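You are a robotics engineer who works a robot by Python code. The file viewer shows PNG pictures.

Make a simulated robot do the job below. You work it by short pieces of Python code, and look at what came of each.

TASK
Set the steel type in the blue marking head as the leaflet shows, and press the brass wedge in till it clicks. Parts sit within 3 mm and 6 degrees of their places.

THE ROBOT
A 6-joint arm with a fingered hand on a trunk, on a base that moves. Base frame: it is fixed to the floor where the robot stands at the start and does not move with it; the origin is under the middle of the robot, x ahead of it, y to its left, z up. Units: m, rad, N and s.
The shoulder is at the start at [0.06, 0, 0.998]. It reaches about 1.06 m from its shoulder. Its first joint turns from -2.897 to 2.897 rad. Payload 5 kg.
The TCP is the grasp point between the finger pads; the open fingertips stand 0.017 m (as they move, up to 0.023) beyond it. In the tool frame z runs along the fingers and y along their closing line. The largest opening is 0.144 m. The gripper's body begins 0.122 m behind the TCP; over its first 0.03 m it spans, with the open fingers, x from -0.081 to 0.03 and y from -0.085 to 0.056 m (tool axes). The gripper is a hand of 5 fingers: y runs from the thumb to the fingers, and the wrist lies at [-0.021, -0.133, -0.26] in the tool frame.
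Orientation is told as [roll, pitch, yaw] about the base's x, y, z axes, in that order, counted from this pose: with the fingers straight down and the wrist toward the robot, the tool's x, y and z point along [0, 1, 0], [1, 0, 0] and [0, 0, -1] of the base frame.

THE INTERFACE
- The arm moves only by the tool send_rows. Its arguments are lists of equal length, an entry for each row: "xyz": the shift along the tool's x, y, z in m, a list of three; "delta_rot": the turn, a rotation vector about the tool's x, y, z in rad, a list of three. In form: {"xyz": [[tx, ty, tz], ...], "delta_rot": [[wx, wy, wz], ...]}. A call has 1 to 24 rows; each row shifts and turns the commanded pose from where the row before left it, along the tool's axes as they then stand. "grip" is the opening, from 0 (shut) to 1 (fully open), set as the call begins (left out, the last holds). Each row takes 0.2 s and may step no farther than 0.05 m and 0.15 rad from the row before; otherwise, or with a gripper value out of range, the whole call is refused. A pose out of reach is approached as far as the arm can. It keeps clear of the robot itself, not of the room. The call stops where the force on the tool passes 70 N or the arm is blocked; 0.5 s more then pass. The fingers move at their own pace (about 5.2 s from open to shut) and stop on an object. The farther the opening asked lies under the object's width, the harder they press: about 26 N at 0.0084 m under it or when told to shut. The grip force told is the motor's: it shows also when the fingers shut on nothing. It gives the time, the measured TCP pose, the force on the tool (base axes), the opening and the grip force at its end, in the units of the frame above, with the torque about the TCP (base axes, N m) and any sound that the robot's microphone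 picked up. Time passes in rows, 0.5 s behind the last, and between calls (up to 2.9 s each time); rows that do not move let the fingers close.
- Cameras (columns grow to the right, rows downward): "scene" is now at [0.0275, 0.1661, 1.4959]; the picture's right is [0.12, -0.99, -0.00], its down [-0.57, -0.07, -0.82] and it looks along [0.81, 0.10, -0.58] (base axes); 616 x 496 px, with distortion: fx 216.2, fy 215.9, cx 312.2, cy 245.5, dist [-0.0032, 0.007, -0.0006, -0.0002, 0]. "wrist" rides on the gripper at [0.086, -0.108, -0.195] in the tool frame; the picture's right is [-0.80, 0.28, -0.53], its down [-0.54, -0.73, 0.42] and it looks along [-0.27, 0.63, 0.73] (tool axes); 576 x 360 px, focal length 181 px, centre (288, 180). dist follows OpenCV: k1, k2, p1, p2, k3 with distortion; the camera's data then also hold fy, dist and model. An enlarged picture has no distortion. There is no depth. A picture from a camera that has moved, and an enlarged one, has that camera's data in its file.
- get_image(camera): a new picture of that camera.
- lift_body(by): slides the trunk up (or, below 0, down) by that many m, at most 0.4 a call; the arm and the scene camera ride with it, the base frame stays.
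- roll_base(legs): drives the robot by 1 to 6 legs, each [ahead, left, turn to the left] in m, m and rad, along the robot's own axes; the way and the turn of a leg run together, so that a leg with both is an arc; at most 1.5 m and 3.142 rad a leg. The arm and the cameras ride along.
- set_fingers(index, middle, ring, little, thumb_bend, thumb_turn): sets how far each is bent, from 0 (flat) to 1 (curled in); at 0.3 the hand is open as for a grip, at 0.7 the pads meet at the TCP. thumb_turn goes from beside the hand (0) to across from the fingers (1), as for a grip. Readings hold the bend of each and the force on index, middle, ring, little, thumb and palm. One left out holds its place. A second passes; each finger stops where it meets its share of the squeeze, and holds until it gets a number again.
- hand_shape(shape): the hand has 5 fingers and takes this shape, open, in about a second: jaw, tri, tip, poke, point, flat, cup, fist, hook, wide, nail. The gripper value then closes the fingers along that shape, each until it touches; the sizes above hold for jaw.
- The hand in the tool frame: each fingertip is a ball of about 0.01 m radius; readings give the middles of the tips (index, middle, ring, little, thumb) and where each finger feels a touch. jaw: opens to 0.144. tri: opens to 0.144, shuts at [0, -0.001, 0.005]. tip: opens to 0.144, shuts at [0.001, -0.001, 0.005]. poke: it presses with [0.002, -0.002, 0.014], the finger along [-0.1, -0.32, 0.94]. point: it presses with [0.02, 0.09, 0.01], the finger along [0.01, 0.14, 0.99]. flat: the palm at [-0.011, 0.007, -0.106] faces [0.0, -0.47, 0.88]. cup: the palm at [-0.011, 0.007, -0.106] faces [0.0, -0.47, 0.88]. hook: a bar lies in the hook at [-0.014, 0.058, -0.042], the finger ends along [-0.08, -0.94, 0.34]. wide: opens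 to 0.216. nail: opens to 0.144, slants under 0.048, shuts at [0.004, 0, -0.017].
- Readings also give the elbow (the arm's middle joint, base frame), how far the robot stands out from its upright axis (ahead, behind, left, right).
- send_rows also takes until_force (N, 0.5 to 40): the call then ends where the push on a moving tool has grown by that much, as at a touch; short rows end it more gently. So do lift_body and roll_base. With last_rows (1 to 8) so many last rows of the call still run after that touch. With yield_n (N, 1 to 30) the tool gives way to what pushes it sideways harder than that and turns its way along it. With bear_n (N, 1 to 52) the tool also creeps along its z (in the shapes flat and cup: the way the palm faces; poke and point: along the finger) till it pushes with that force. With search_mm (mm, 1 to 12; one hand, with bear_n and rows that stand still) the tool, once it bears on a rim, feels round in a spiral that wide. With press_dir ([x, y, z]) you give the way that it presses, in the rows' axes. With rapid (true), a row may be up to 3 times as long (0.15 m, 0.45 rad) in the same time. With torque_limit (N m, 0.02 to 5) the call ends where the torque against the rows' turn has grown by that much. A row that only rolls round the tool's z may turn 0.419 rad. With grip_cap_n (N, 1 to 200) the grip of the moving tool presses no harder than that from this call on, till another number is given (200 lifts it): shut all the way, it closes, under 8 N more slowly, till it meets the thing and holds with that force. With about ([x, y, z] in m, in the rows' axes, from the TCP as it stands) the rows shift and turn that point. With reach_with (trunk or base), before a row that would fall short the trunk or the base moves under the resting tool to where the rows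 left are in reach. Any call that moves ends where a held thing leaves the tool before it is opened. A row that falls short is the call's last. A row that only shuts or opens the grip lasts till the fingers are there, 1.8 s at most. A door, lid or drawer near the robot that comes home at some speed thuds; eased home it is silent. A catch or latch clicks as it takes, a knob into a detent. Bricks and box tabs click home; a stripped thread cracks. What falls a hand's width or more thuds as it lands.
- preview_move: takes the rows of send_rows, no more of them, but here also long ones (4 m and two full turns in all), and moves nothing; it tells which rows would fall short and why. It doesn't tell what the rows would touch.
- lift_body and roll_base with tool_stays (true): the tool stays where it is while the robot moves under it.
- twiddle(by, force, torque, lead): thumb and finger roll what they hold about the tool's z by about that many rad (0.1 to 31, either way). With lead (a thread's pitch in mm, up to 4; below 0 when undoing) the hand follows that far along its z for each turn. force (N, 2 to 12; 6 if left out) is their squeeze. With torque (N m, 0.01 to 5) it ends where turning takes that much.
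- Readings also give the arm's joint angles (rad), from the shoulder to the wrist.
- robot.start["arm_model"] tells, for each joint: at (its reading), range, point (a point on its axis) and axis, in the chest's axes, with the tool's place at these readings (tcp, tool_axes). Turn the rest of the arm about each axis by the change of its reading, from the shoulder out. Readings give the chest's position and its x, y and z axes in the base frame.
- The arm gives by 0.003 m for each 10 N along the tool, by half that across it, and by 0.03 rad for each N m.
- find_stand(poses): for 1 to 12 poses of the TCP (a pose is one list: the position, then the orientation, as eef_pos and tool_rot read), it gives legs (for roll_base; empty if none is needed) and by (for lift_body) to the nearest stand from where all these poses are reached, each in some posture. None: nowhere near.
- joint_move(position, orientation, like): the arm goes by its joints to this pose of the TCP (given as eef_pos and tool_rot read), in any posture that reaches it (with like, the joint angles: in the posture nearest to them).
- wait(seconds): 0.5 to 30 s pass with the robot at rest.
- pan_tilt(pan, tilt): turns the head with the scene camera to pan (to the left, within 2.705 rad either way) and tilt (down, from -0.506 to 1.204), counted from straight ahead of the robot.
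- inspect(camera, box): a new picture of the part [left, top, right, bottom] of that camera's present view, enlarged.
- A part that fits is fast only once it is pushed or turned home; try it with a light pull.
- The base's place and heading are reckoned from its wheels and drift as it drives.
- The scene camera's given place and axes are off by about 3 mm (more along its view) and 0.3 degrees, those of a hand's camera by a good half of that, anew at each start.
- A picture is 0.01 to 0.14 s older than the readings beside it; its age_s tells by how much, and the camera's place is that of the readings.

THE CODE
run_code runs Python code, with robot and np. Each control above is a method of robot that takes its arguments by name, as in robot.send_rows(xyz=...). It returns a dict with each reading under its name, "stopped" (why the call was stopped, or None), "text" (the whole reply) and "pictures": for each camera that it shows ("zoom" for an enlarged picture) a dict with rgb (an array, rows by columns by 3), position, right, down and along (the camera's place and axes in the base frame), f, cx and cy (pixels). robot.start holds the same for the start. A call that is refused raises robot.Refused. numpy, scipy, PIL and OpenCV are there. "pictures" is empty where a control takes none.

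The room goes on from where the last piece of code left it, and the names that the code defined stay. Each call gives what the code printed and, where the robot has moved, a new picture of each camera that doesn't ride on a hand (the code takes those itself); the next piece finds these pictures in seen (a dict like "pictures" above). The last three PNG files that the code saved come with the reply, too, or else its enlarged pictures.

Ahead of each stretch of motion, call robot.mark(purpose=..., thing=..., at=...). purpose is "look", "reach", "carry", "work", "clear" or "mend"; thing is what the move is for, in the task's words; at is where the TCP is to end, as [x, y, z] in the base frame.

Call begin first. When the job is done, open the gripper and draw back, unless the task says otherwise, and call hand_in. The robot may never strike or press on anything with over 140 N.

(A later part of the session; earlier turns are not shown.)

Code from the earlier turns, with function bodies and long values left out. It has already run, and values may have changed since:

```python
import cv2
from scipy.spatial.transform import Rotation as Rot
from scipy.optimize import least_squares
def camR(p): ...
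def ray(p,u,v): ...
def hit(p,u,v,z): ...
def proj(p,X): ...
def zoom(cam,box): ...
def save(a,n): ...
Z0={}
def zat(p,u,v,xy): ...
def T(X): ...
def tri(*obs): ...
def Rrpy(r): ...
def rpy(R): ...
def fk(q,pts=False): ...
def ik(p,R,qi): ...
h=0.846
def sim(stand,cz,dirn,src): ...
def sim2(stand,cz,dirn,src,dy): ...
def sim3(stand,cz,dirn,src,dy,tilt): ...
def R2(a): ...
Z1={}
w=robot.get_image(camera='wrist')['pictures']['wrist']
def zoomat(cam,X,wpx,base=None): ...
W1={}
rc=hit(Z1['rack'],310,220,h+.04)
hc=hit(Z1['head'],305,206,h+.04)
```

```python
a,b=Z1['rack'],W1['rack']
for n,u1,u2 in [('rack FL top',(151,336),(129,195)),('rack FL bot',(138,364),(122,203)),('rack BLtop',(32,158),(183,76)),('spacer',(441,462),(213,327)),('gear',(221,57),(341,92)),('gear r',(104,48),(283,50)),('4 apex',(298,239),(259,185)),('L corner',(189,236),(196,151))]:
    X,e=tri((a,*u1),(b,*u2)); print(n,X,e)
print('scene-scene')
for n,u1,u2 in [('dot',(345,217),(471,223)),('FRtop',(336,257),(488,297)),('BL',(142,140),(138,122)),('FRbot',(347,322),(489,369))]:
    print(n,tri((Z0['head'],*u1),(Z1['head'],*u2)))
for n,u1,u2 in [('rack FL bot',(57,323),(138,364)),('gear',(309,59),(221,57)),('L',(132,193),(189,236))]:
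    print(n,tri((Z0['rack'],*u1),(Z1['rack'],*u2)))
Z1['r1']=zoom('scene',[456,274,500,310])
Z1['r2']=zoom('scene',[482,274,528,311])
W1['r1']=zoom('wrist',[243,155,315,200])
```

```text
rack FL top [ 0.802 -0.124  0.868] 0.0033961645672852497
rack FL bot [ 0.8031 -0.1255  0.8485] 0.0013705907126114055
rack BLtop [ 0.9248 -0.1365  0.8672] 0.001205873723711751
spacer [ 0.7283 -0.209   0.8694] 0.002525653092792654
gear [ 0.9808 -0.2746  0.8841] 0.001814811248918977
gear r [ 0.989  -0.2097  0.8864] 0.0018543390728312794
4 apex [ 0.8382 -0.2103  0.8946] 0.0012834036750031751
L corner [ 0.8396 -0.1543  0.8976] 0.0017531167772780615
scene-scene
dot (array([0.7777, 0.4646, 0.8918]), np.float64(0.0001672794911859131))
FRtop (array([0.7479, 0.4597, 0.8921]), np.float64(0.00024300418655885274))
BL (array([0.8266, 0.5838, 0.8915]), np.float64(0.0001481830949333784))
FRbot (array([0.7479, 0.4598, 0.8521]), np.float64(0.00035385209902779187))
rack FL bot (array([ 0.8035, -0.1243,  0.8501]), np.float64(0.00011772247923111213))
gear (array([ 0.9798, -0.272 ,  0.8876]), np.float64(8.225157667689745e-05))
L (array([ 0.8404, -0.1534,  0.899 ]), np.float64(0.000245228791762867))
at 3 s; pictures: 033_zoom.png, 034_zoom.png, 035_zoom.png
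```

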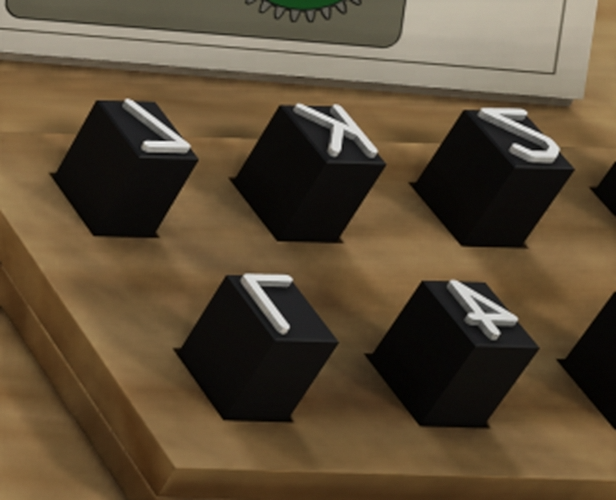

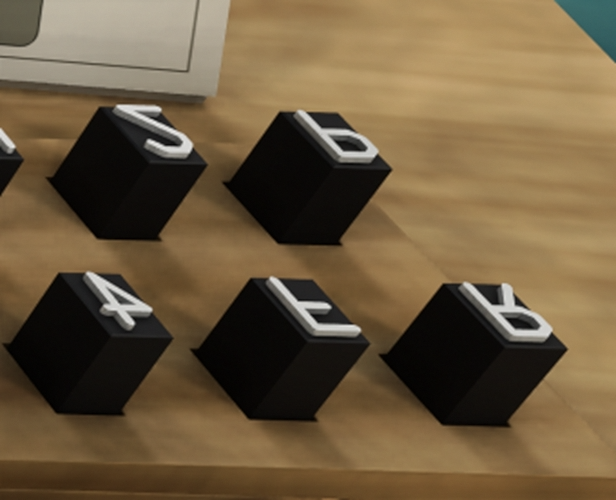

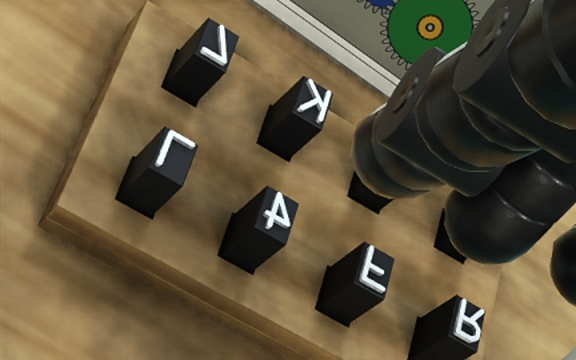

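```python
h=0.850
def rect(p,uvs,z):
    P=np.array([hit(p,*uv,z) for uv in uvs]) # order: far-left, far-right, near-right, near-left
    c=P.mean(0); vx=(P[0]+P[1]-P[2]-P[3])/2; vy=(P[0]+P[3]-P[1]-P[2])/2
    return c,np.linalg.norm(vx)*1e3,np.linalg.norm(vy)*1e3,np.degrees(np.arctan2(vx[1],vx[0])),np.degrees(np.arctan2(-vy[0],vy[1]))
def pr(n,r): print(n,r[0],np.round(r[1:],2))
p=Z1['r1']
for n,uv in [('7',[(96,100),(156,101),(198,159),(137,157)]),('K',[(280,105),(341,107),(386,164),(324,162)]),('2',[(464,110),(525,111),(574,169),(511,167)]),('L',[(226,275),(290,276),(338,343),(273,341)]),('4',[(422,281),(487,282),(539,348),(472,347)])]:
    pr(n,rect(p,uv,0.897))
pr('R',rect(Z1['r2'],[(443,283),(505,284),(567,349),(504,348)],0.897))
t=hit(p,273,341,.897);print('L base',zat(p,223,420,t[:2]))
p=Z1['head']
b=hit(p,489,369,h);t=zat(p,488,297,b[:2]);print(b,t,zat(p,489,333,b[:2]))
pr('top',rect(p,[(138,122),(510,160),(488,297),(92,255)],t[2]))
pr('slot',rect(p,[(177,164),(449,192),(439,249),(158,219)],t[2]))
c=hit(p,313,178,t[2]);print('wall',zat(p,316,211,c[:2]),zat(p,316,230,c[:2]))
p=Z1['wedge']
b=hit(p,334,404,h);print('wedge',b,hit(p,233,358,h),hit(p,366,342,h),zat(p,346,281,b[:2]))
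pr('wedge top',rect(p,[(253,113),(407,181),(373,250),(217,180)],h+.058))
pr('wedge top',rect(p,[(260,120),(393,180),(367,231),(232,170)],h+.06))
im=Z1['head']['rgb'][140:270,140:470].astype(float)
save(cv2.resize(255*(im/255)**0.55,None,fx=3,fy=3,interpolation=cv2.INTER_CUBIC).clip(0,255),'a.png')
# leaflet top view rectified
M=cv2.getPerspectiveTransform(np.float32([(116,138),(516,181),(502,350),(104,303)]),np.float32([(0,0),(137*8,0),(137*8,57*8),(0,57*8)]))
save(cv2.warpPerspective(Z1['l2']['rgb'],M,(137*8,57*8),flags=cv2.INTER_CUBIC),'b.png')
```

```text
7 [ 0.8964 -0.1641  0.897 ] [22.12 16.41 -6.33 -4.83]
K [ 0.8919 -0.2141  0.897 ] [21.85 16.51 -6.72 -5.49]
2 [ 0.8877 -0.264   0.897 ] [21.98 16.7  -7.32 -4.78]
L [ 0.8321 -0.1584  0.897 ] [22.45 16.41 -6.74 -4.58]
4 [ 0.8277 -0.2083  0.897 ] [22.2  16.84 -7.18 -3.97]
R [ 0.8194 -0.309   0.897 ] [22.25 16.26 -5.62 -4.03]
L base [ 0.8215 -0.1491  0.8664]
[0.7489 0.46   0.85  ] [0.7489 0.4595 0.8909] [0.7489 0.4596 0.8708]
top [0.7878 0.5218 0.8909] [ 55.75 135.41  -9.27  -9.78]
slot [0.7881 0.5221 0.8909] [23.17 97.64 -9.58 -9.83]
wall [0.7995 0.5201 0.8725] [0.7994 0.5208 0.8618]
wedge [0.7023 0.3784 0.85  ] [0.7128 0.3973 0.85  ] [0.7149 0.3705 0.85  ] [0.7023 0.3783 0.8923]
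wedge top [0.7134 0.3842 0.908 ] [ 16.17  31.84 -30.73 -29.9 ]
wedge top [0.7133 0.3842 0.91  ] [ 12.09  27.55 -31.5  -30.28]
at 3 s; pictures: a.png, b.png
```

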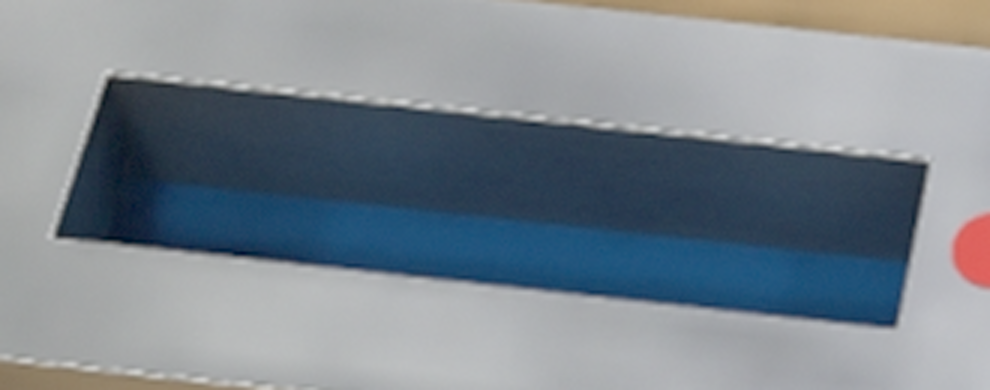

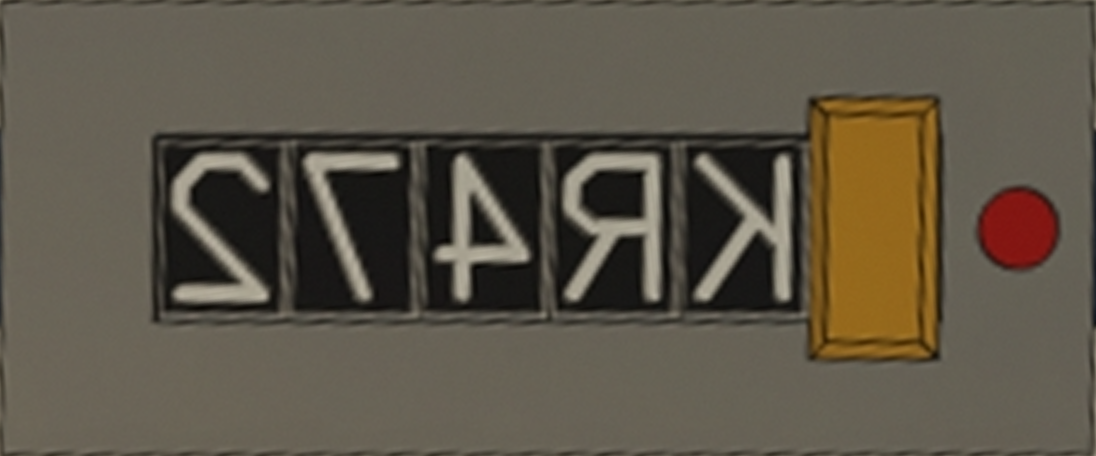

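```python
TY={'7':[0.8964,-0.1641],'K':[0.8919,-0.2141],'2':[0.8877,-0.264],'4':[0.8277,-0.2083],'R':[0.8194,-0.309]}
yawR=np.radians(-4.95)
robot.mark(purpose='reach',thing='steel type 2',at=[0.8877,-0.264,0.895])
last=robot.hand_shape(shape='tip'); print(last['text'])
w=robot.get_image(camera='wrist')['pictures']['wrist']; save(w['rgb'],'a.png')
```

```text
time: 3.5
eef_pos: [0.5783, -0.1122, 1.1677]
tool_rot: [0.0, -0.001, -0.173]
force: [0.5, -0.3, 0.1]
ft_torque: [-0.03, -0.03, -0.05]
grip_width: 0.1359
finger_force: 0.1
shape: tip
bend: [0.31, 0.91, 0.94, 0.93, 0.31, 0.97]
finger forces: [0.1, 0.0, 0.1, 0.0, 0.0, 0.1]
fingertips: [[0.0003, 0.0809, 0.0039], [-0.0131, -0.0053, -0.0613], [-0.0354, -0.0104, -0.0753], [-0.0519, -0.0121, -0.0814], [-0.0002, -0.0835, 0.0028]]
joint angles: [1.131, -0.099, 0.0, 1.585, 0.089, 1.653, -1.66]
elbow: [0.3382, 0.283, 1.3535]
trunk travel left (down, up): [-0.407, 0.183]
robot x, y, heading: [0.2767, 0.2977, -0.175]
stands out: [0.461, 0.319, 0.319, 0.439]
chest position: [0.2764, 0.2966, 0.9987]
chest axes: [[0.985, -0.1724, -0.0001], [0.1724, 0.985, 0.0004], [0.0, -0.0004, 1.0]]
head pan, tilt: [0.124, 0.616]
at 4 s; pictures: scene, a.png
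```

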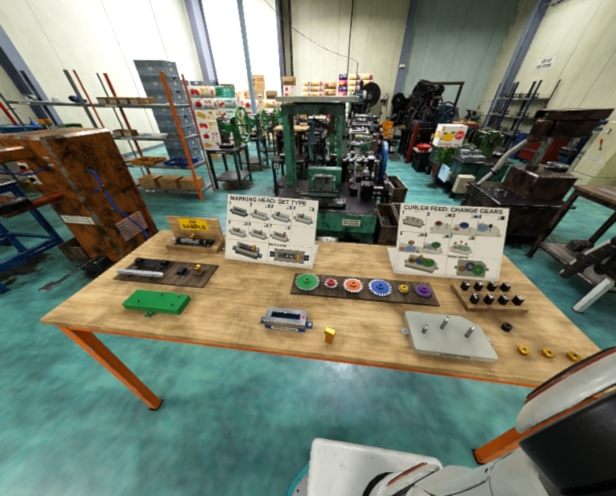

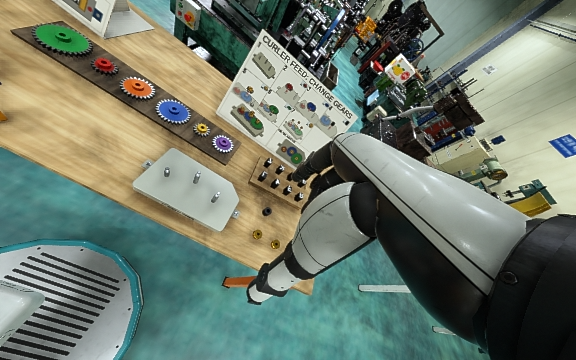

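```python
from scipy.interpolate import BSpline
def pose(r): return np.array(r['eef_pos'],float),Rrpy(r['tool_rot'])
def Ry(yaw,tilt=0): return Rrpy([tilt,0,yaw])
def rows_of(p,R,poses):
    xyz=[];dr=[]
    for pn,Rn in poses:
        xyz.append((R.T@(pn-p)).tolist());dr.append(Rot.from_matrix(R.T@Rn).as_rotvec().tolist());p,R=pn,Rn
    return xyz,dr
def ease(n,a=0.3):
    t=(np.arange(n)+.5)/n; v=np.minimum(1,np.minimum(t,1-t)/a); return np.cumsum(v)/v.sum()
def curve(ctrl):
    ctrl=np.array(ctrl,float);k=min(2,len(ctrl)-1);n=len(ctrl)
    kn=np.r_[[0]*k,np.linspace(0,1,n-k+1),[1]*k];P=BSpline(kn,ctrl,k)(np.linspace(0,1,600))
    s=np.r_[0,np.cumsum(np.linalg.norm(np.diff(P,axis=0),axis=1))]; s=s/max(s[-1],1e-9)
    return lambda u: np.array([np.interp(u,s,P[:,i]) for i in range(3)])
def path(p,R,ctrl,Rend,n,a=0.3,dyaw=None,ar=None):
    c=curve([p]+list(ctrl));S=ease(n,a);Sr=ease(n,ar or a);out=[]
    Rz=lambda t:Rot.from_rotvec([0,0,t]).as_matrix()
    dy=dyaw or 0.
    res=Rot.from_matrix((Rz(dy)@R).T@Rend).as_rotvec()
    for s,sr in zip(S,Sr): out.append((c(s),Rz(dy*sr)@R@Rot.from_rotvec(res*sr).as_matrix()))
    return out
def brief(r):
    print('t',r['time'],'stopped',r['stopped'],'pos',r['eef_pos'],'rot',r['tool_rot'],'F',r['force'],'w',r['grip_width'],'ff',r['finger forces'],'\n tips',r['fingertips'][0],r['fingertips'][4],'q',r['joint angles'],'chest',r['chest position'])
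    for k in r:
        if k not in robot.start: print('  ',k,r[k])
def run(poses,**kw):
    global last,CMD
    xyz,dr=rows_of(*CMD,poses)
    last=robot.send_rows(xyz=xyz,delta_rot=dr,**kw)
    CMD=poses[-1] if not last['stopped'] else pose(last)
    brief(last);print(' cmd',CMD[0],rpy(CMD[1]));return last
def mark(pu,th,at): robot.mark(purpose=pu,thing=th,at=[float(x) for x in at])
CMD=pose(last)
yawH=np.radians(-9.8);SC=np.array([0.7881,0.5221,0.8905])
hx=np.array([np.cos(yawH),np.sin(yawH),0]);hy=np.array([-np.sin(yawH),np.cos(yawH),0]);ez=np.array([0,0,1.])
hov=np.r_[TY['2'],0.94]
P1=path(*CMD,[hov+[-0.03,0.01,0.09],hov],Ry(yawR),20)
print(robot.preview_move(**dict(zip(('xyz','delta_rot'),rows_of(*CMD,P1))))['text'])
B=SC+hy*0.04;B[2]=0.945
P2=[(np.r_[TY['2'],0.895],Ry(yawR)),(hov,Ry(yawR))]+path(hov,Ry(yawR),[hov+[-0.05,0.02,0.06],B+[-0.1,-0.2,0.05],B+[0,0,0.02],B],Ry(yawH-np.pi),20,dyaw=-np.pi)+[(B-[0,0,0.04],Ry(yawH-np.pi))]
r=robot.preview_move(**dict(zip(('xyz','delta_rot'),rows_of(*CMD,P2))));print(r)
```

```text
every row is in reach
fingertips at the last pose, as now bent (base frame): [[0.968, -0.27, 0.935], [0.882, -0.275, 1.006], [0.875, -0.297, 1.017], [0.871, -0.314, 1.027], [0.805, -0.256, 0.936]]
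{'stopped': None, 'text': 'every row is in reach\nfingertips at the last pose, as now bent (base frame): [[0.715, 0.576, 0.9], [0.802, 0.575, 0.971], [0.811, 0.595, 0.982], [0.816, 0.612, 0.992], [0.877, 0.548, 0.901]]', 'every row is in reach': '', 'fingertips at the last pose, as now bent (base frame)': [[0.715, 0.576, 0.9], [0.802, 0.575, 0.971], [0.811, 0.595, 0.982], [0.816, 0.612, 0.992], [0.877, 0.548, 0.901]], 'pictures': {}}
at 6 s; pictures: scene
```

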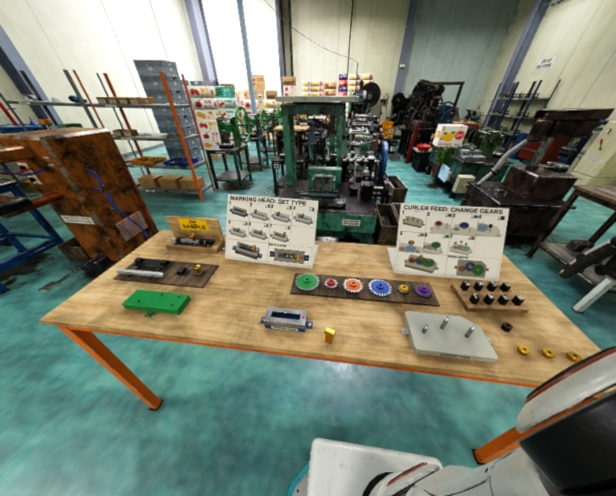

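```python
hov=np.r_[TY['2'],0.932]
run(path(*CMD,[hov+[-0.03,0.01,0.09],hov],Ry(yawR),18),grip=0.28)
def wpic(): return robot.get_image(camera='wrist')['pictures']['wrist']
w=wpic();save(w['rgb'],'a.png')
W2={}
W2['a']=zoomat('wrist',np.r_[TY['2'],0.905],96,w);save(W2['a']['rgb'],'b.png')
W2['b']=zoomat('wrist',[0.86,-0.235,0.885],192,w)
W2['7']=zoomat('wrist',[0.894,-0.19,0.885],96,w)
W2['4']=zoomat('wrist',[0.83,-0.185,0.885],96,w)
W2['R']=zoomat('wrist',[0.822,-0.285,0.885],96,w)
r2=last
Z2=zoomat('scene',np.r_[TY['2'],0.915],80);save(Z2['rgb'],'c.png')
```

```text
t 12.3 stopped None pos [0.8876, -0.262, 0.9305] rot [0.002, 0.007, -0.09] F [-0.2, -0.9, -0.2] w 0.0393 ff [0.0, 0.0, 0.0, 0.0, 0.0, 0.0] 
 tips [0.0013, 0.0295, 0.0062] [-0.0004, -0.0324, 0.0041] q [0.754, 0.813, 0.0, 0.899, 0.208, 1.215, -1.361] chest [0.2778, 0.2963, 0.9979]
   joints allow a turn about the tool's z of [1.92, -0.349]
 cmd [ 0.8877 -0.264   0.932 ] [ 0.      0.     -0.0864]
at 12 s; pictures: scene, a.png, b.png, c.png
```

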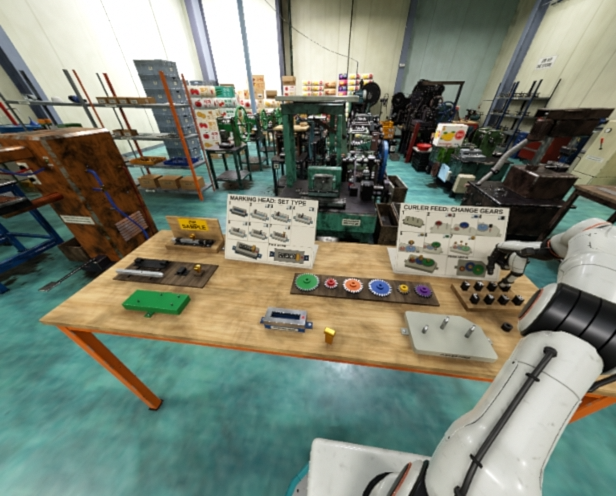

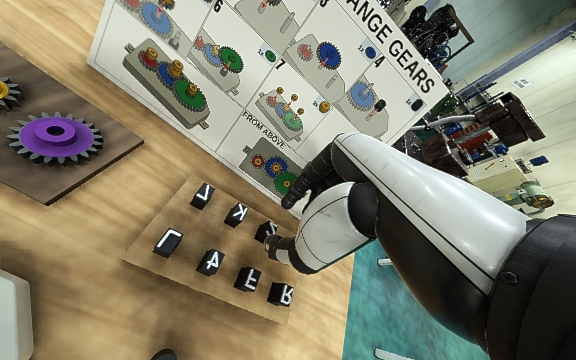

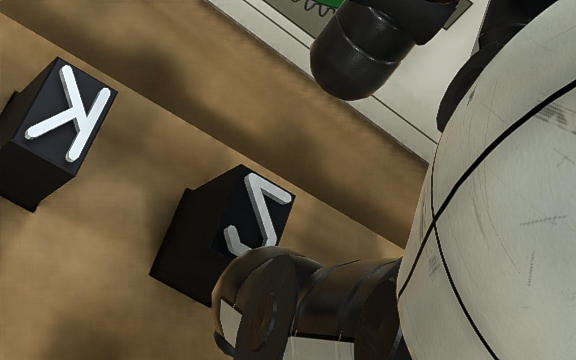

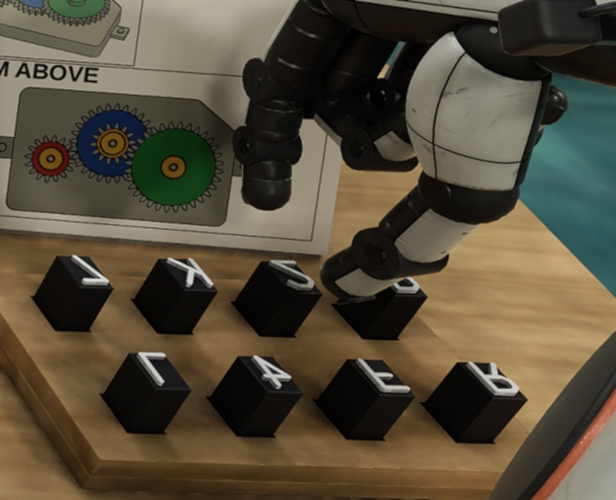

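```python
def boxpts(c,R,dx,dy,z0,z1):
    return np.array([c+R@np.array([sx*dx/2,sy*dy/2,z]) for z in (z0,z1) for sx,sy in ((1,1),(1,-1),(-1,-1),(-1,1))])
BE=[(0,1),(1,2),(2,3),(3,0),(4,5),(5,6),(6,7),(7,4),(0,4),(1,5),(2,6),(3,7)]
Rz=lambda t:Rot.from_rotvec([0,0,t]).as_matrix()
def tips(r):
    p,R=pose(r);return [p+R@np.array(r['fingertips'][i]) for i in (0,4)]
def overlay(p,boxes=(),balls=(),s=2,g=0.6,name=None,grid=False):
    im=(255*(p['rgb']/255.)**g).astype(np.uint8)
    im=cv2.resize(im,None,fx=s,fy=s,interpolation=cv2.INTER_CUBIC)
    f=lambda uv:tuple(int(round(x)) for x in ((uv+0.5)*s-0.5)*16)
    for B in boxes:
        uv=proj(p,B)
        for i,j in (BE if len(B)==8 else BE[:4]): cv2.line(im,f(uv[i]),f(uv[j]),(0,255,0),1,cv2.LINE_AA,4)
    for c in balls:
        d=c-p['position'];d/=np.linalg.norm(d);e1=np.cross(d,[1,0,0]);e1/=np.linalg.norm(e1);e2=np.cross(d,e1)
        uv=proj(p,[c+0.01*(np.cos(t)*e1+np.sin(t)*e2) for t in np.linspace(0,2*np.pi,40)])
        for i in range(39): cv2.line(im,f(uv[i]),f(uv[i+1]),(255,0,0),1,cv2.LINE_AA,4)
    if name: save(im,name)
    return im
TYall=dict(TY,L=[0.8321,-0.1584])
bx=[boxpts(np.r_[v,0.897],Rz(yawR),.022,.016,0,-.03) for v in TYall.values()]
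overlay(W2['a'],bx,tips(r2),name='a.png');overlay(W2['b'],bx,tips(r2),name='b.png');overlay(Z2,bx,tips(r2),name='c.png');
```

```text
at 12 s; pictures: a.png, b.png, c.png
```

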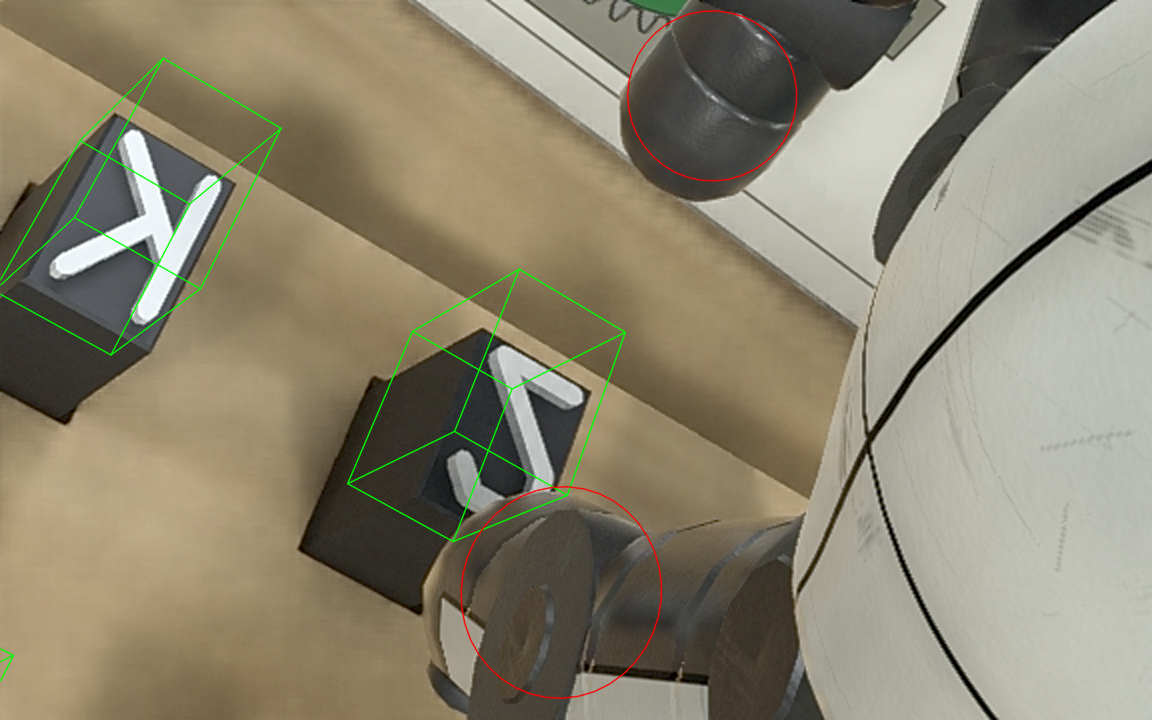

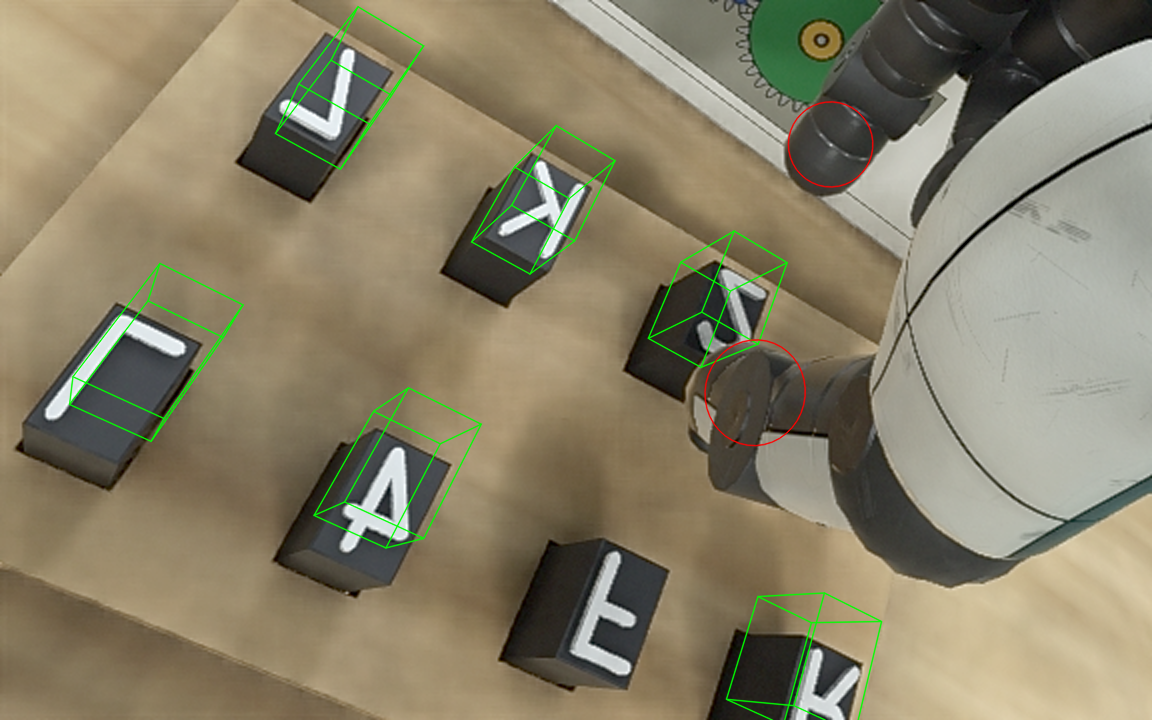

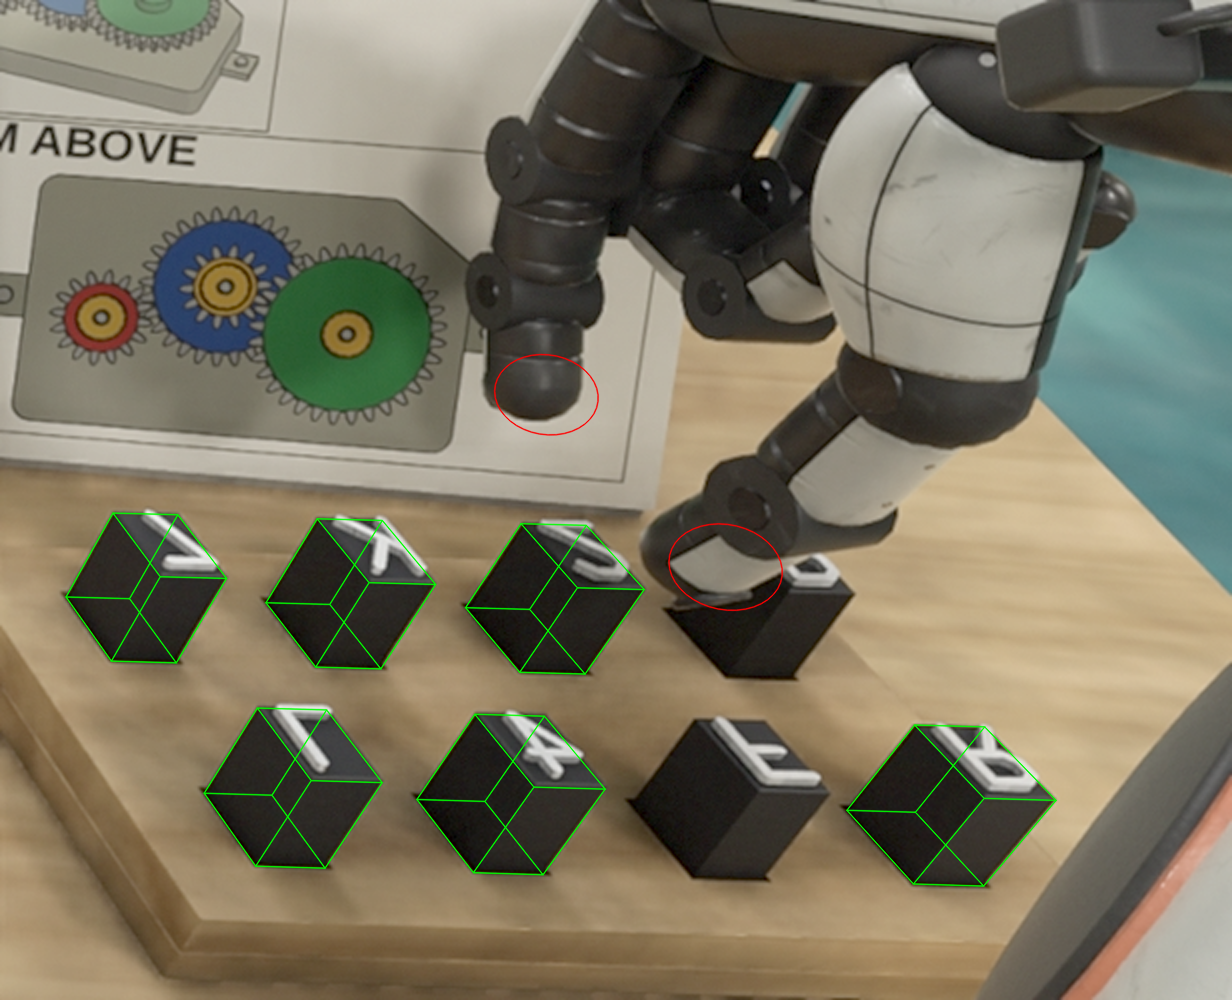

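```python
GR={'7':(1,1.5),'K':(1,.5),'2':(1,-.5),'P':(1,-1.5),'L':(-1,1.5),'4':(-1,.5),'F':(-1,-.5),'R':(-1,-1.5)}
def rackc(x,n): # x: cx,cy,ztop,yaw,rowpitch,colpitch
    return np.array([x[0],x[1],x[2]])+Rz(x[3])@np.array([GR[n][0]*x[4]/2,GR[n][1]*x[5],0])
obsW2={'7':[(327,33),(392,72),(342,154),(274,116)],'K':[(533,153),(591,188),(551,272),(487,238)],'L':[(119,303),(201,344),(110,468),(24,425)],'4':[(376,428),(450,465),(388,586),(309,549)],'F':[(604,538),(669,571),(626,689),(557,656)]}
obsW2={k:(np.array(v)+.5)/2-.5 for k,v in obsW2.items()}
obsW1={'7':[(208,18),(239,36),(226,67),(195,50)],'K':[(305,76),(333,93),(320,126),(290,108)],'L':[(166,126),(199,146),(182,184),(148,165)],'4':[(269,185),(299,203),(285,240),(253,222)],'F':[(365,241),(394,258),(383,295),(353,278)]}
obsZ1=dict([('7',[(96,100),(156,101),(198,159),(137,157)]),('K',[(280,105),(341,107),(386,164),(324,162)]),('2',[(464,110),(525,111),(574,169),(511,167)]),('L',[(226,275),(290,276),(338,343),(273,341)]),('4',[(422,281),(487,282),(539,348),(472,347)])])
def res(x,p,obs): return np.concatenate([(proj(p,boxpts(rackc(x,n),Rz(x[3]),.022,.016,0,-.03)[:4])-np.array(uv)).ravel() for n,uv in obs.items()])
for nm,p,o in [('W2',W2['b'],obsW2),('W1',W1['r1'],obsW1),('Z1',Z1['r1'],obsZ1)]:
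    s=least_squares(lambda x:res(np.r_[x,0.05],p,o),[0.858,-0.236,0.897,yawR,0.064]);print(nm,s.x,np.degrees(s.x[3]),np.std(s.fun))
s=least_squares(lambda x:np.r_[res(x,W2['b'],obsW2),res(x,W1['r1'],obsW1)],[0.858,-0.236,0.897,yawR,0.064,0.05]);print(s.x,np.std(s.fun))
p_,R_=pose(r2)
print(R_.T@(W2['b']['position']-p_),R_.T@camR(W2['b']))
print(Z2['position'],Z1['r1']['position'],Z2['along'],Z1['r1']['along'])
w=wpic();print(w['position'],W2['b']['position'],w['along'],W2['b']['along'])
r=robot.get_image(camera='wrist');print(r['text'])
W2n=zoomat('wrist',[0.86,-0.235,0.885],192,w);overlay(W2n,bx,tips(r2),name='b.png');
```

```text
W2 [ 0.8488 -0.2338  0.8973 -0.0876  0.0646] -5.02018439585643 1.2995943540980022
W1 [ 0.8545 -0.2355  0.8959 -0.0886  0.0649] -5.076363754358457 1.4389991953945789
Z1 [ 0.8575 -0.2361  0.897  -0.0921  0.0648] -5.277717302411754 1.1353727685331825
[ 0.8474 -0.2317  0.9042 -0.0881  0.0631  0.0489] 2.055075953987484
[ 0.087  -0.1103 -0.1938] [[-0.7941 -0.5448 -0.2697]
 [ 0.2842 -0.725   0.6274]
 [-0.5373  0.4215  0.7305]]
[0.334  0.4549 1.496 ] [0.3323 0.4557 1.4959] [ 0.8147 -0.039  -0.5786] [ 0.8153 -0.0395 -0.5777]
[ 0.7869 -0.1659  1.1252] [ 0.7869 -0.1659  1.1252] [ 0.5956 -0.3231 -0.7354] [ 0.5956 -0.3231 -0.7354]
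taken
at 12 s; pictures: b.png
```

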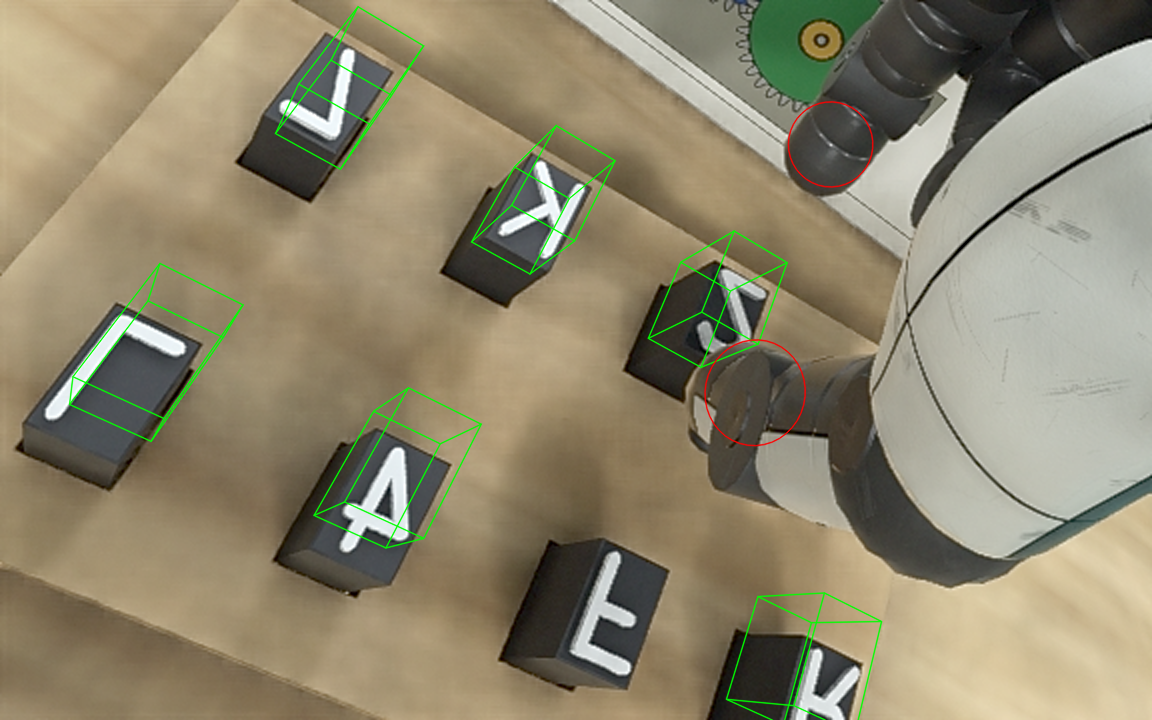

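```python
RX=np.array([0.8488+0.002,-0.2338-0.0005,0.898,-0.0876,0.0646,0.05])
def grasp_pose(n,depth=0.007):
    R=Ry(RX[3]);return rackc(RX,n)-ez*depth-R@np.array([0.0005,-0.0013,0.005]),R
g,Rg=grasp_pose('2');print(g)
CMD=pose(last)
mark('reach','steel type 2',g)
run(path(*CMD,[g+ez*0.02,g],Rg,7),grip=0.23)
def look(X,nm='',wz=96,sz=60):
    w=wpic();W=zoomat('wrist',X,wz,w);Z=zoomat('scene',X,sz);return W,Z
W3,Z3=look(g-ez*0.008);r3=last
bx=[boxpts(rackc(RX,n),Rz(RX[3]),.022,.016,0,-.03) for n in GR]
overlay(W3,bx,tips(last),name='a.png');overlay(Z3,[],tips(last),name='b.png');
p_,R_=pose(last);print(R_.T@(W3['position']-p_))
```

```text
[ 0.882  -0.2626  0.896 ]
t 14.1 stopped None pos [0.8823, -0.2628, 0.8973] rot [0.002, -0.003, -0.091] F [0.8, -0.6, 0.3] w 0.0338 ff [0.0, 0.0, 0.1, 0.0, 0.1, 0.1] 
 tips [0.0018, 0.0263, 0.0057] [0.0001, -0.028, 0.0035] q [0.764, 0.813, 0.0, 0.986, 0.276, 1.131, -1.401] chest [0.2779, 0.2962, 0.9979]
   joints allow a turn about the tool's z of [2.094, -0.349]
 cmd [ 0.882  -0.2626  0.896 ] [ 0.      0.     -0.0876]
[ 0.086  -0.1098 -0.1949]
at 14 s; pictures: scene, a.png, b.png
```

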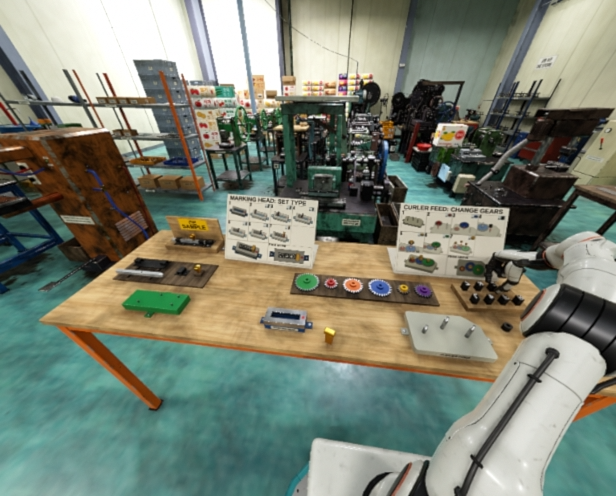

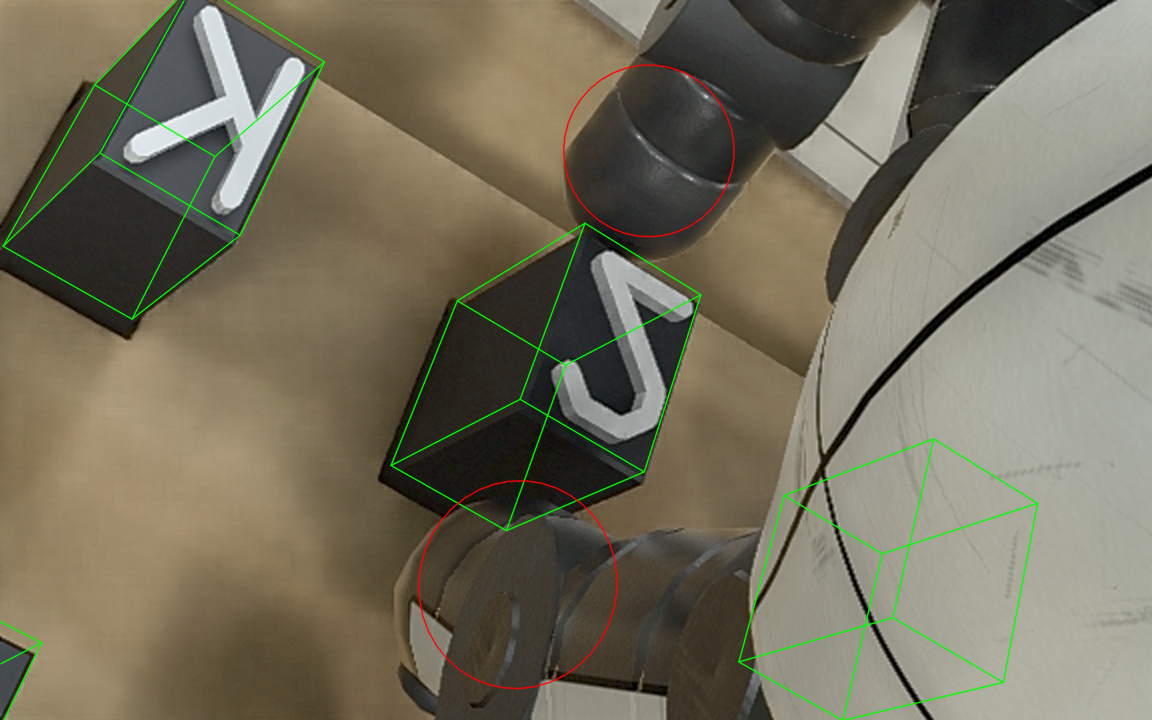

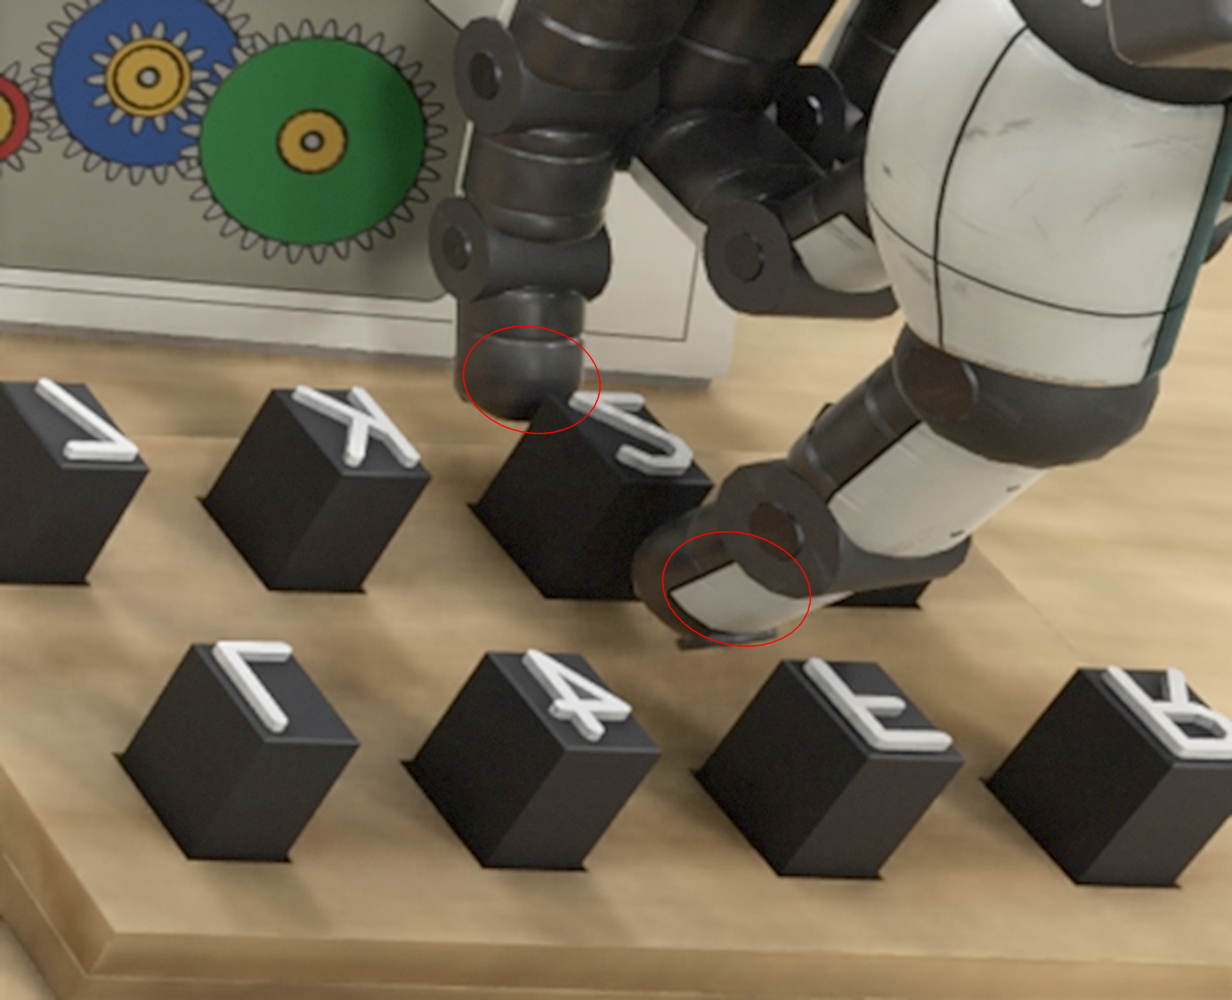

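```python
p,R=CMD
run([(p-ez*0.0015,R)]*5,grip=0.0,grip_cap_n=12)
W4,Z4=look(g-ez*0.008);r4=last
overlay(W4,bx,tips(last),name='a.png');overlay(Z4,[],[],name='b.png');print(last['text'])
```

```text
t 15.6 stopped None pos [0.8827, -0.2627, 0.8936] rot [0.002, -0.003, -0.091] F [0.6, 0.9, -0.7] w 0.0191 ff [11.0, 0.0, 0.0, 0.1, 11.3, 0.1] 
 tips [0.0021, 0.0175, 0.0047] [-0.0001, -0.0209, 0.0041] q [0.764, 0.815, 0.0, 0.986, 0.278, 1.127, -1.401] chest [0.2779, 0.2962, 0.9979]
   mean force [-0.49, 0.03, 0.29]
   touch [[0.0022, 0.0095, 0.0049], None, None, None, [-0.0006, -0.0116, 0.0031]]
   joints allow a turn about the tool's z of [2.094, -0.349]
 cmd [ 0.882  -0.2626  0.8945] [ 0.      0.     -0.0876]
time: 15.6
eef_pos: [0.8827, -0.2627, 0.8936]
tool_rot: [0.002, -0.003, -0.091]
force: [0.6, 0.9, -0.7]
mean force: [-0.49, 0.03, 0.29]
ft_torque: [0.01, -0.01, 0.0]
grip_width: 0.0191
finger_force: 12.1
shape: tip
bend: [0.66, 0.97, 0.98, 0.99, 0.64, 1.0]
finger forces: [11.0, 0.0, 0.0, 0.1, 11.3, 0.1]
fingertips: [[0.0021, 0.0175, 0.0047], [-0.0115, -0.0052, -0.0752], [-0.0346, -0.0094, -0.0844], [-0.0509, -0.01, -0.0938], [-0.0001, -0.0209, 0.0041]]
touch: [[0.0022, 0.0095, 0.0049], -, -, -, [-0.0006, -0.0116, 0.0031]]
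joint angles: [0.764, 0.815, 0.0, 0.986, 0.278, 1.127, -1.401]
elbow: [0.5051, 0.0577, 1.2115]
joints allow a turn about the tool's z of: [2.094, -0.349]
trunk travel left (down, up): [-0.407, 0.183]
robot x, y, heading: [0.2767, 0.2977, -0.175]
stands out: [0.755, 0.319, 0.319, 0.539]
chest position: [0.2779, 0.2962, 0.9979]
chest axes: [[0.985, -0.1724, -0.0013], [0.1724, 0.985, 0.0011], [0.0011, -0.0013, 1.0]]
head pan, tilt: [0.124, 0.616]
at 16 s; pictures: scene, a.png, b.png
```

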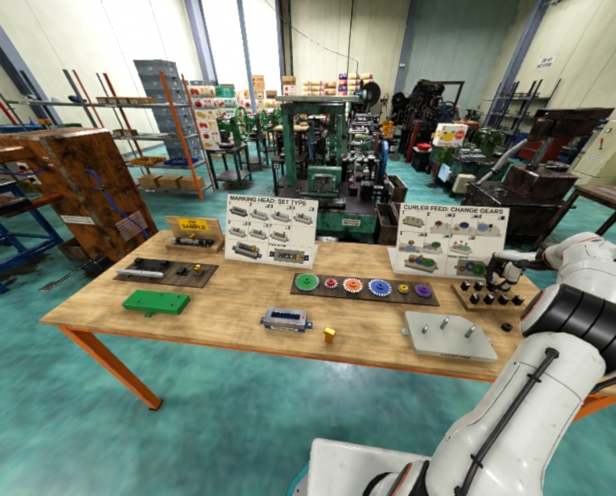

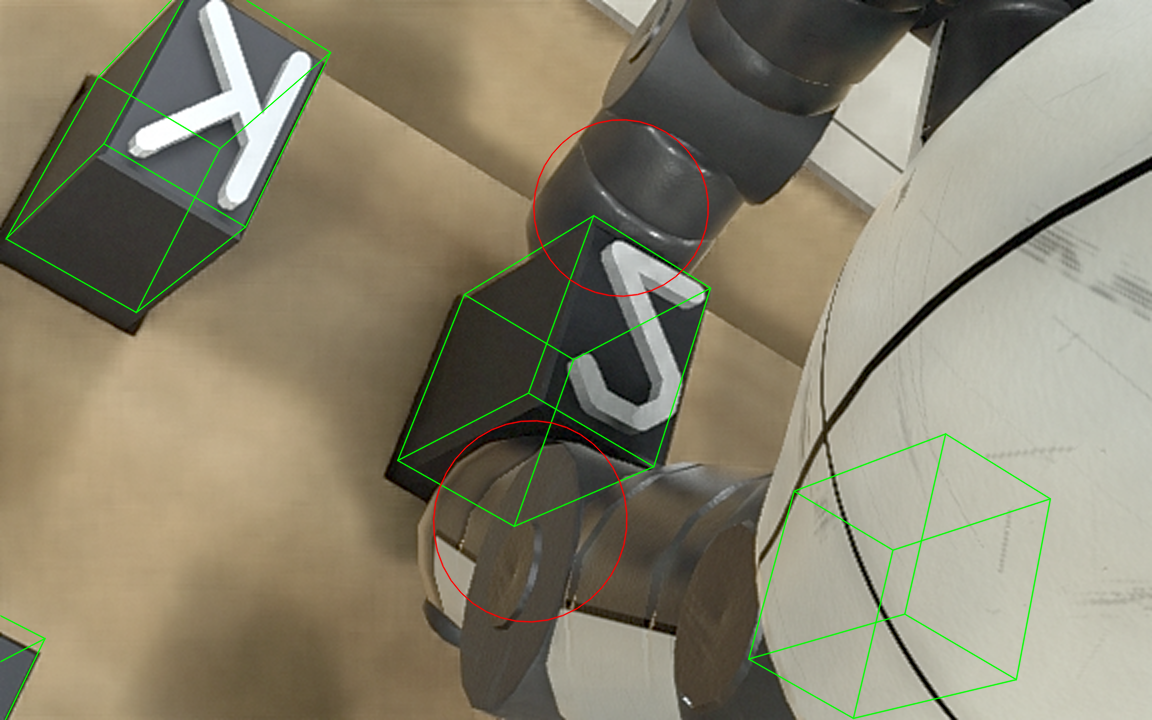

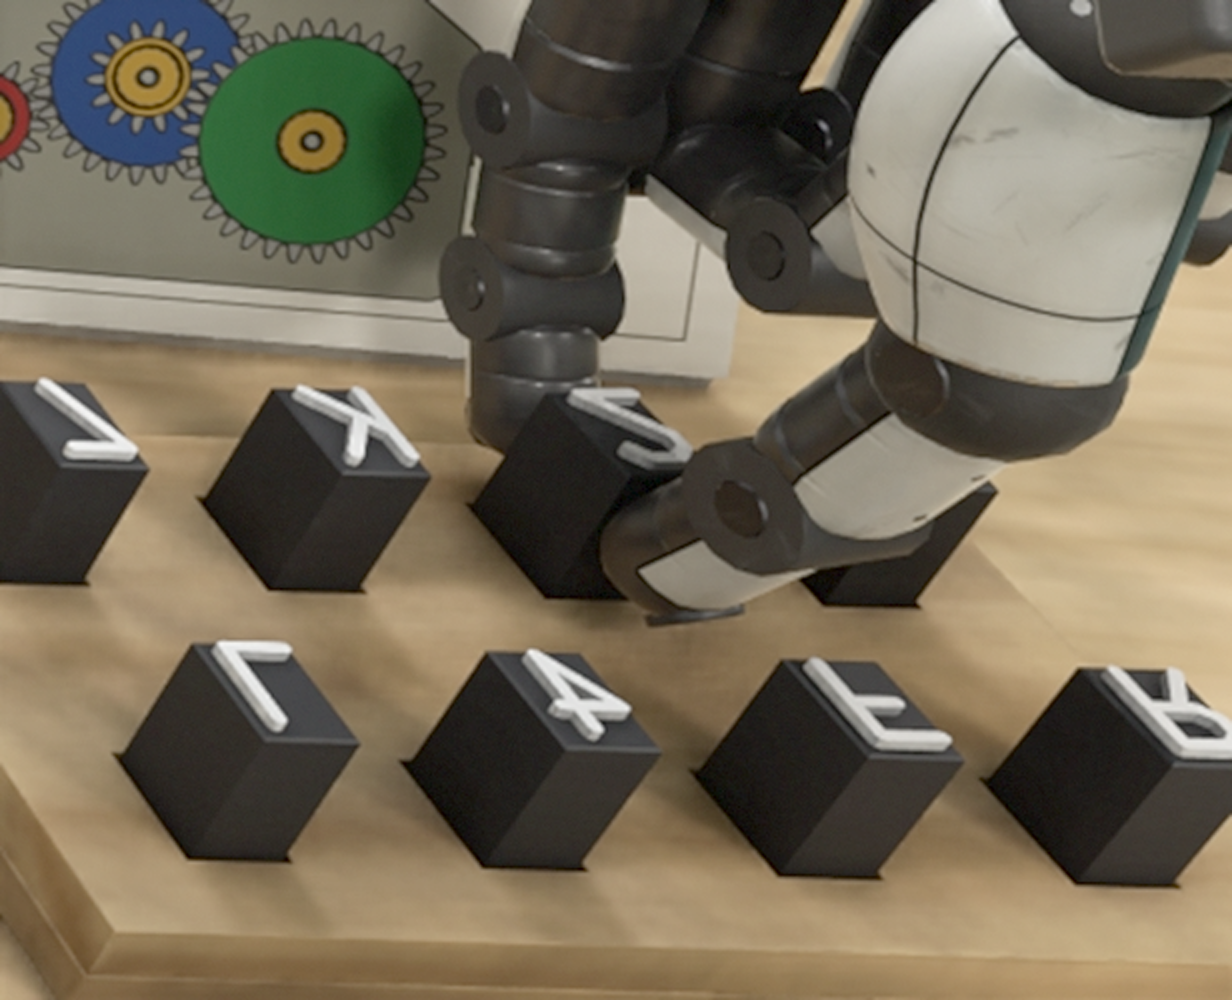

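```python
def slotc(i): return SC+hy*(0.0488-0.0085-0.0162*i)
mark('carry','steel type 2',slotc(0)+ez*0.017)
p,R=CMD
run(path(p,R,[p+ez*0.05,p+ez*0.07-hx*0.008],R,8))
W5,Z5=look(CMD[0]-ez*0.015);r5=last
overlay(W5,[],[],name='a.png');overlay(Z5,[],[],name='b.png');
def qpath(poses,r=None):
    r=r or last;q=np.array(r['joint angles']);C=np.array(r['chest axes']).T;c=np.array(r['chest position']);Q=[]
    for p,R in poses:
        q,e=ik(C.T@(p-c),C.T@R,q);Q.append(np.r_[q,e])
    return np.array(Q)
```

```text
t 17.7 stopped None pos [0.8734, -0.2614, 0.9652] rot [0.0, -0.003, -0.082] F [0.0, 0.0, -0.7] w 0.0189 ff [11.0, 0.2, 0.1, 0.0, 11.2, 0.0] 
 tips [0.0021, 0.0175, 0.0047] [-0.001, -0.021, 0.0036] q [0.775, 0.77, 0.0, 0.892, 0.188, 1.283, -1.384] chest [0.2779, 0.2962, 0.9979]
   touch [[0.0013, 0.0097, 0.0047], None, None, None, [-0.0006, -0.012, 0.004]]
   joints allow a turn about the tool's z of [2.094, -0.349]
 cmd [ 0.8742 -0.2613  0.9645] [ 0.      0.     -0.0876]
at 18 s; pictures: scene, a.png, b.png
```

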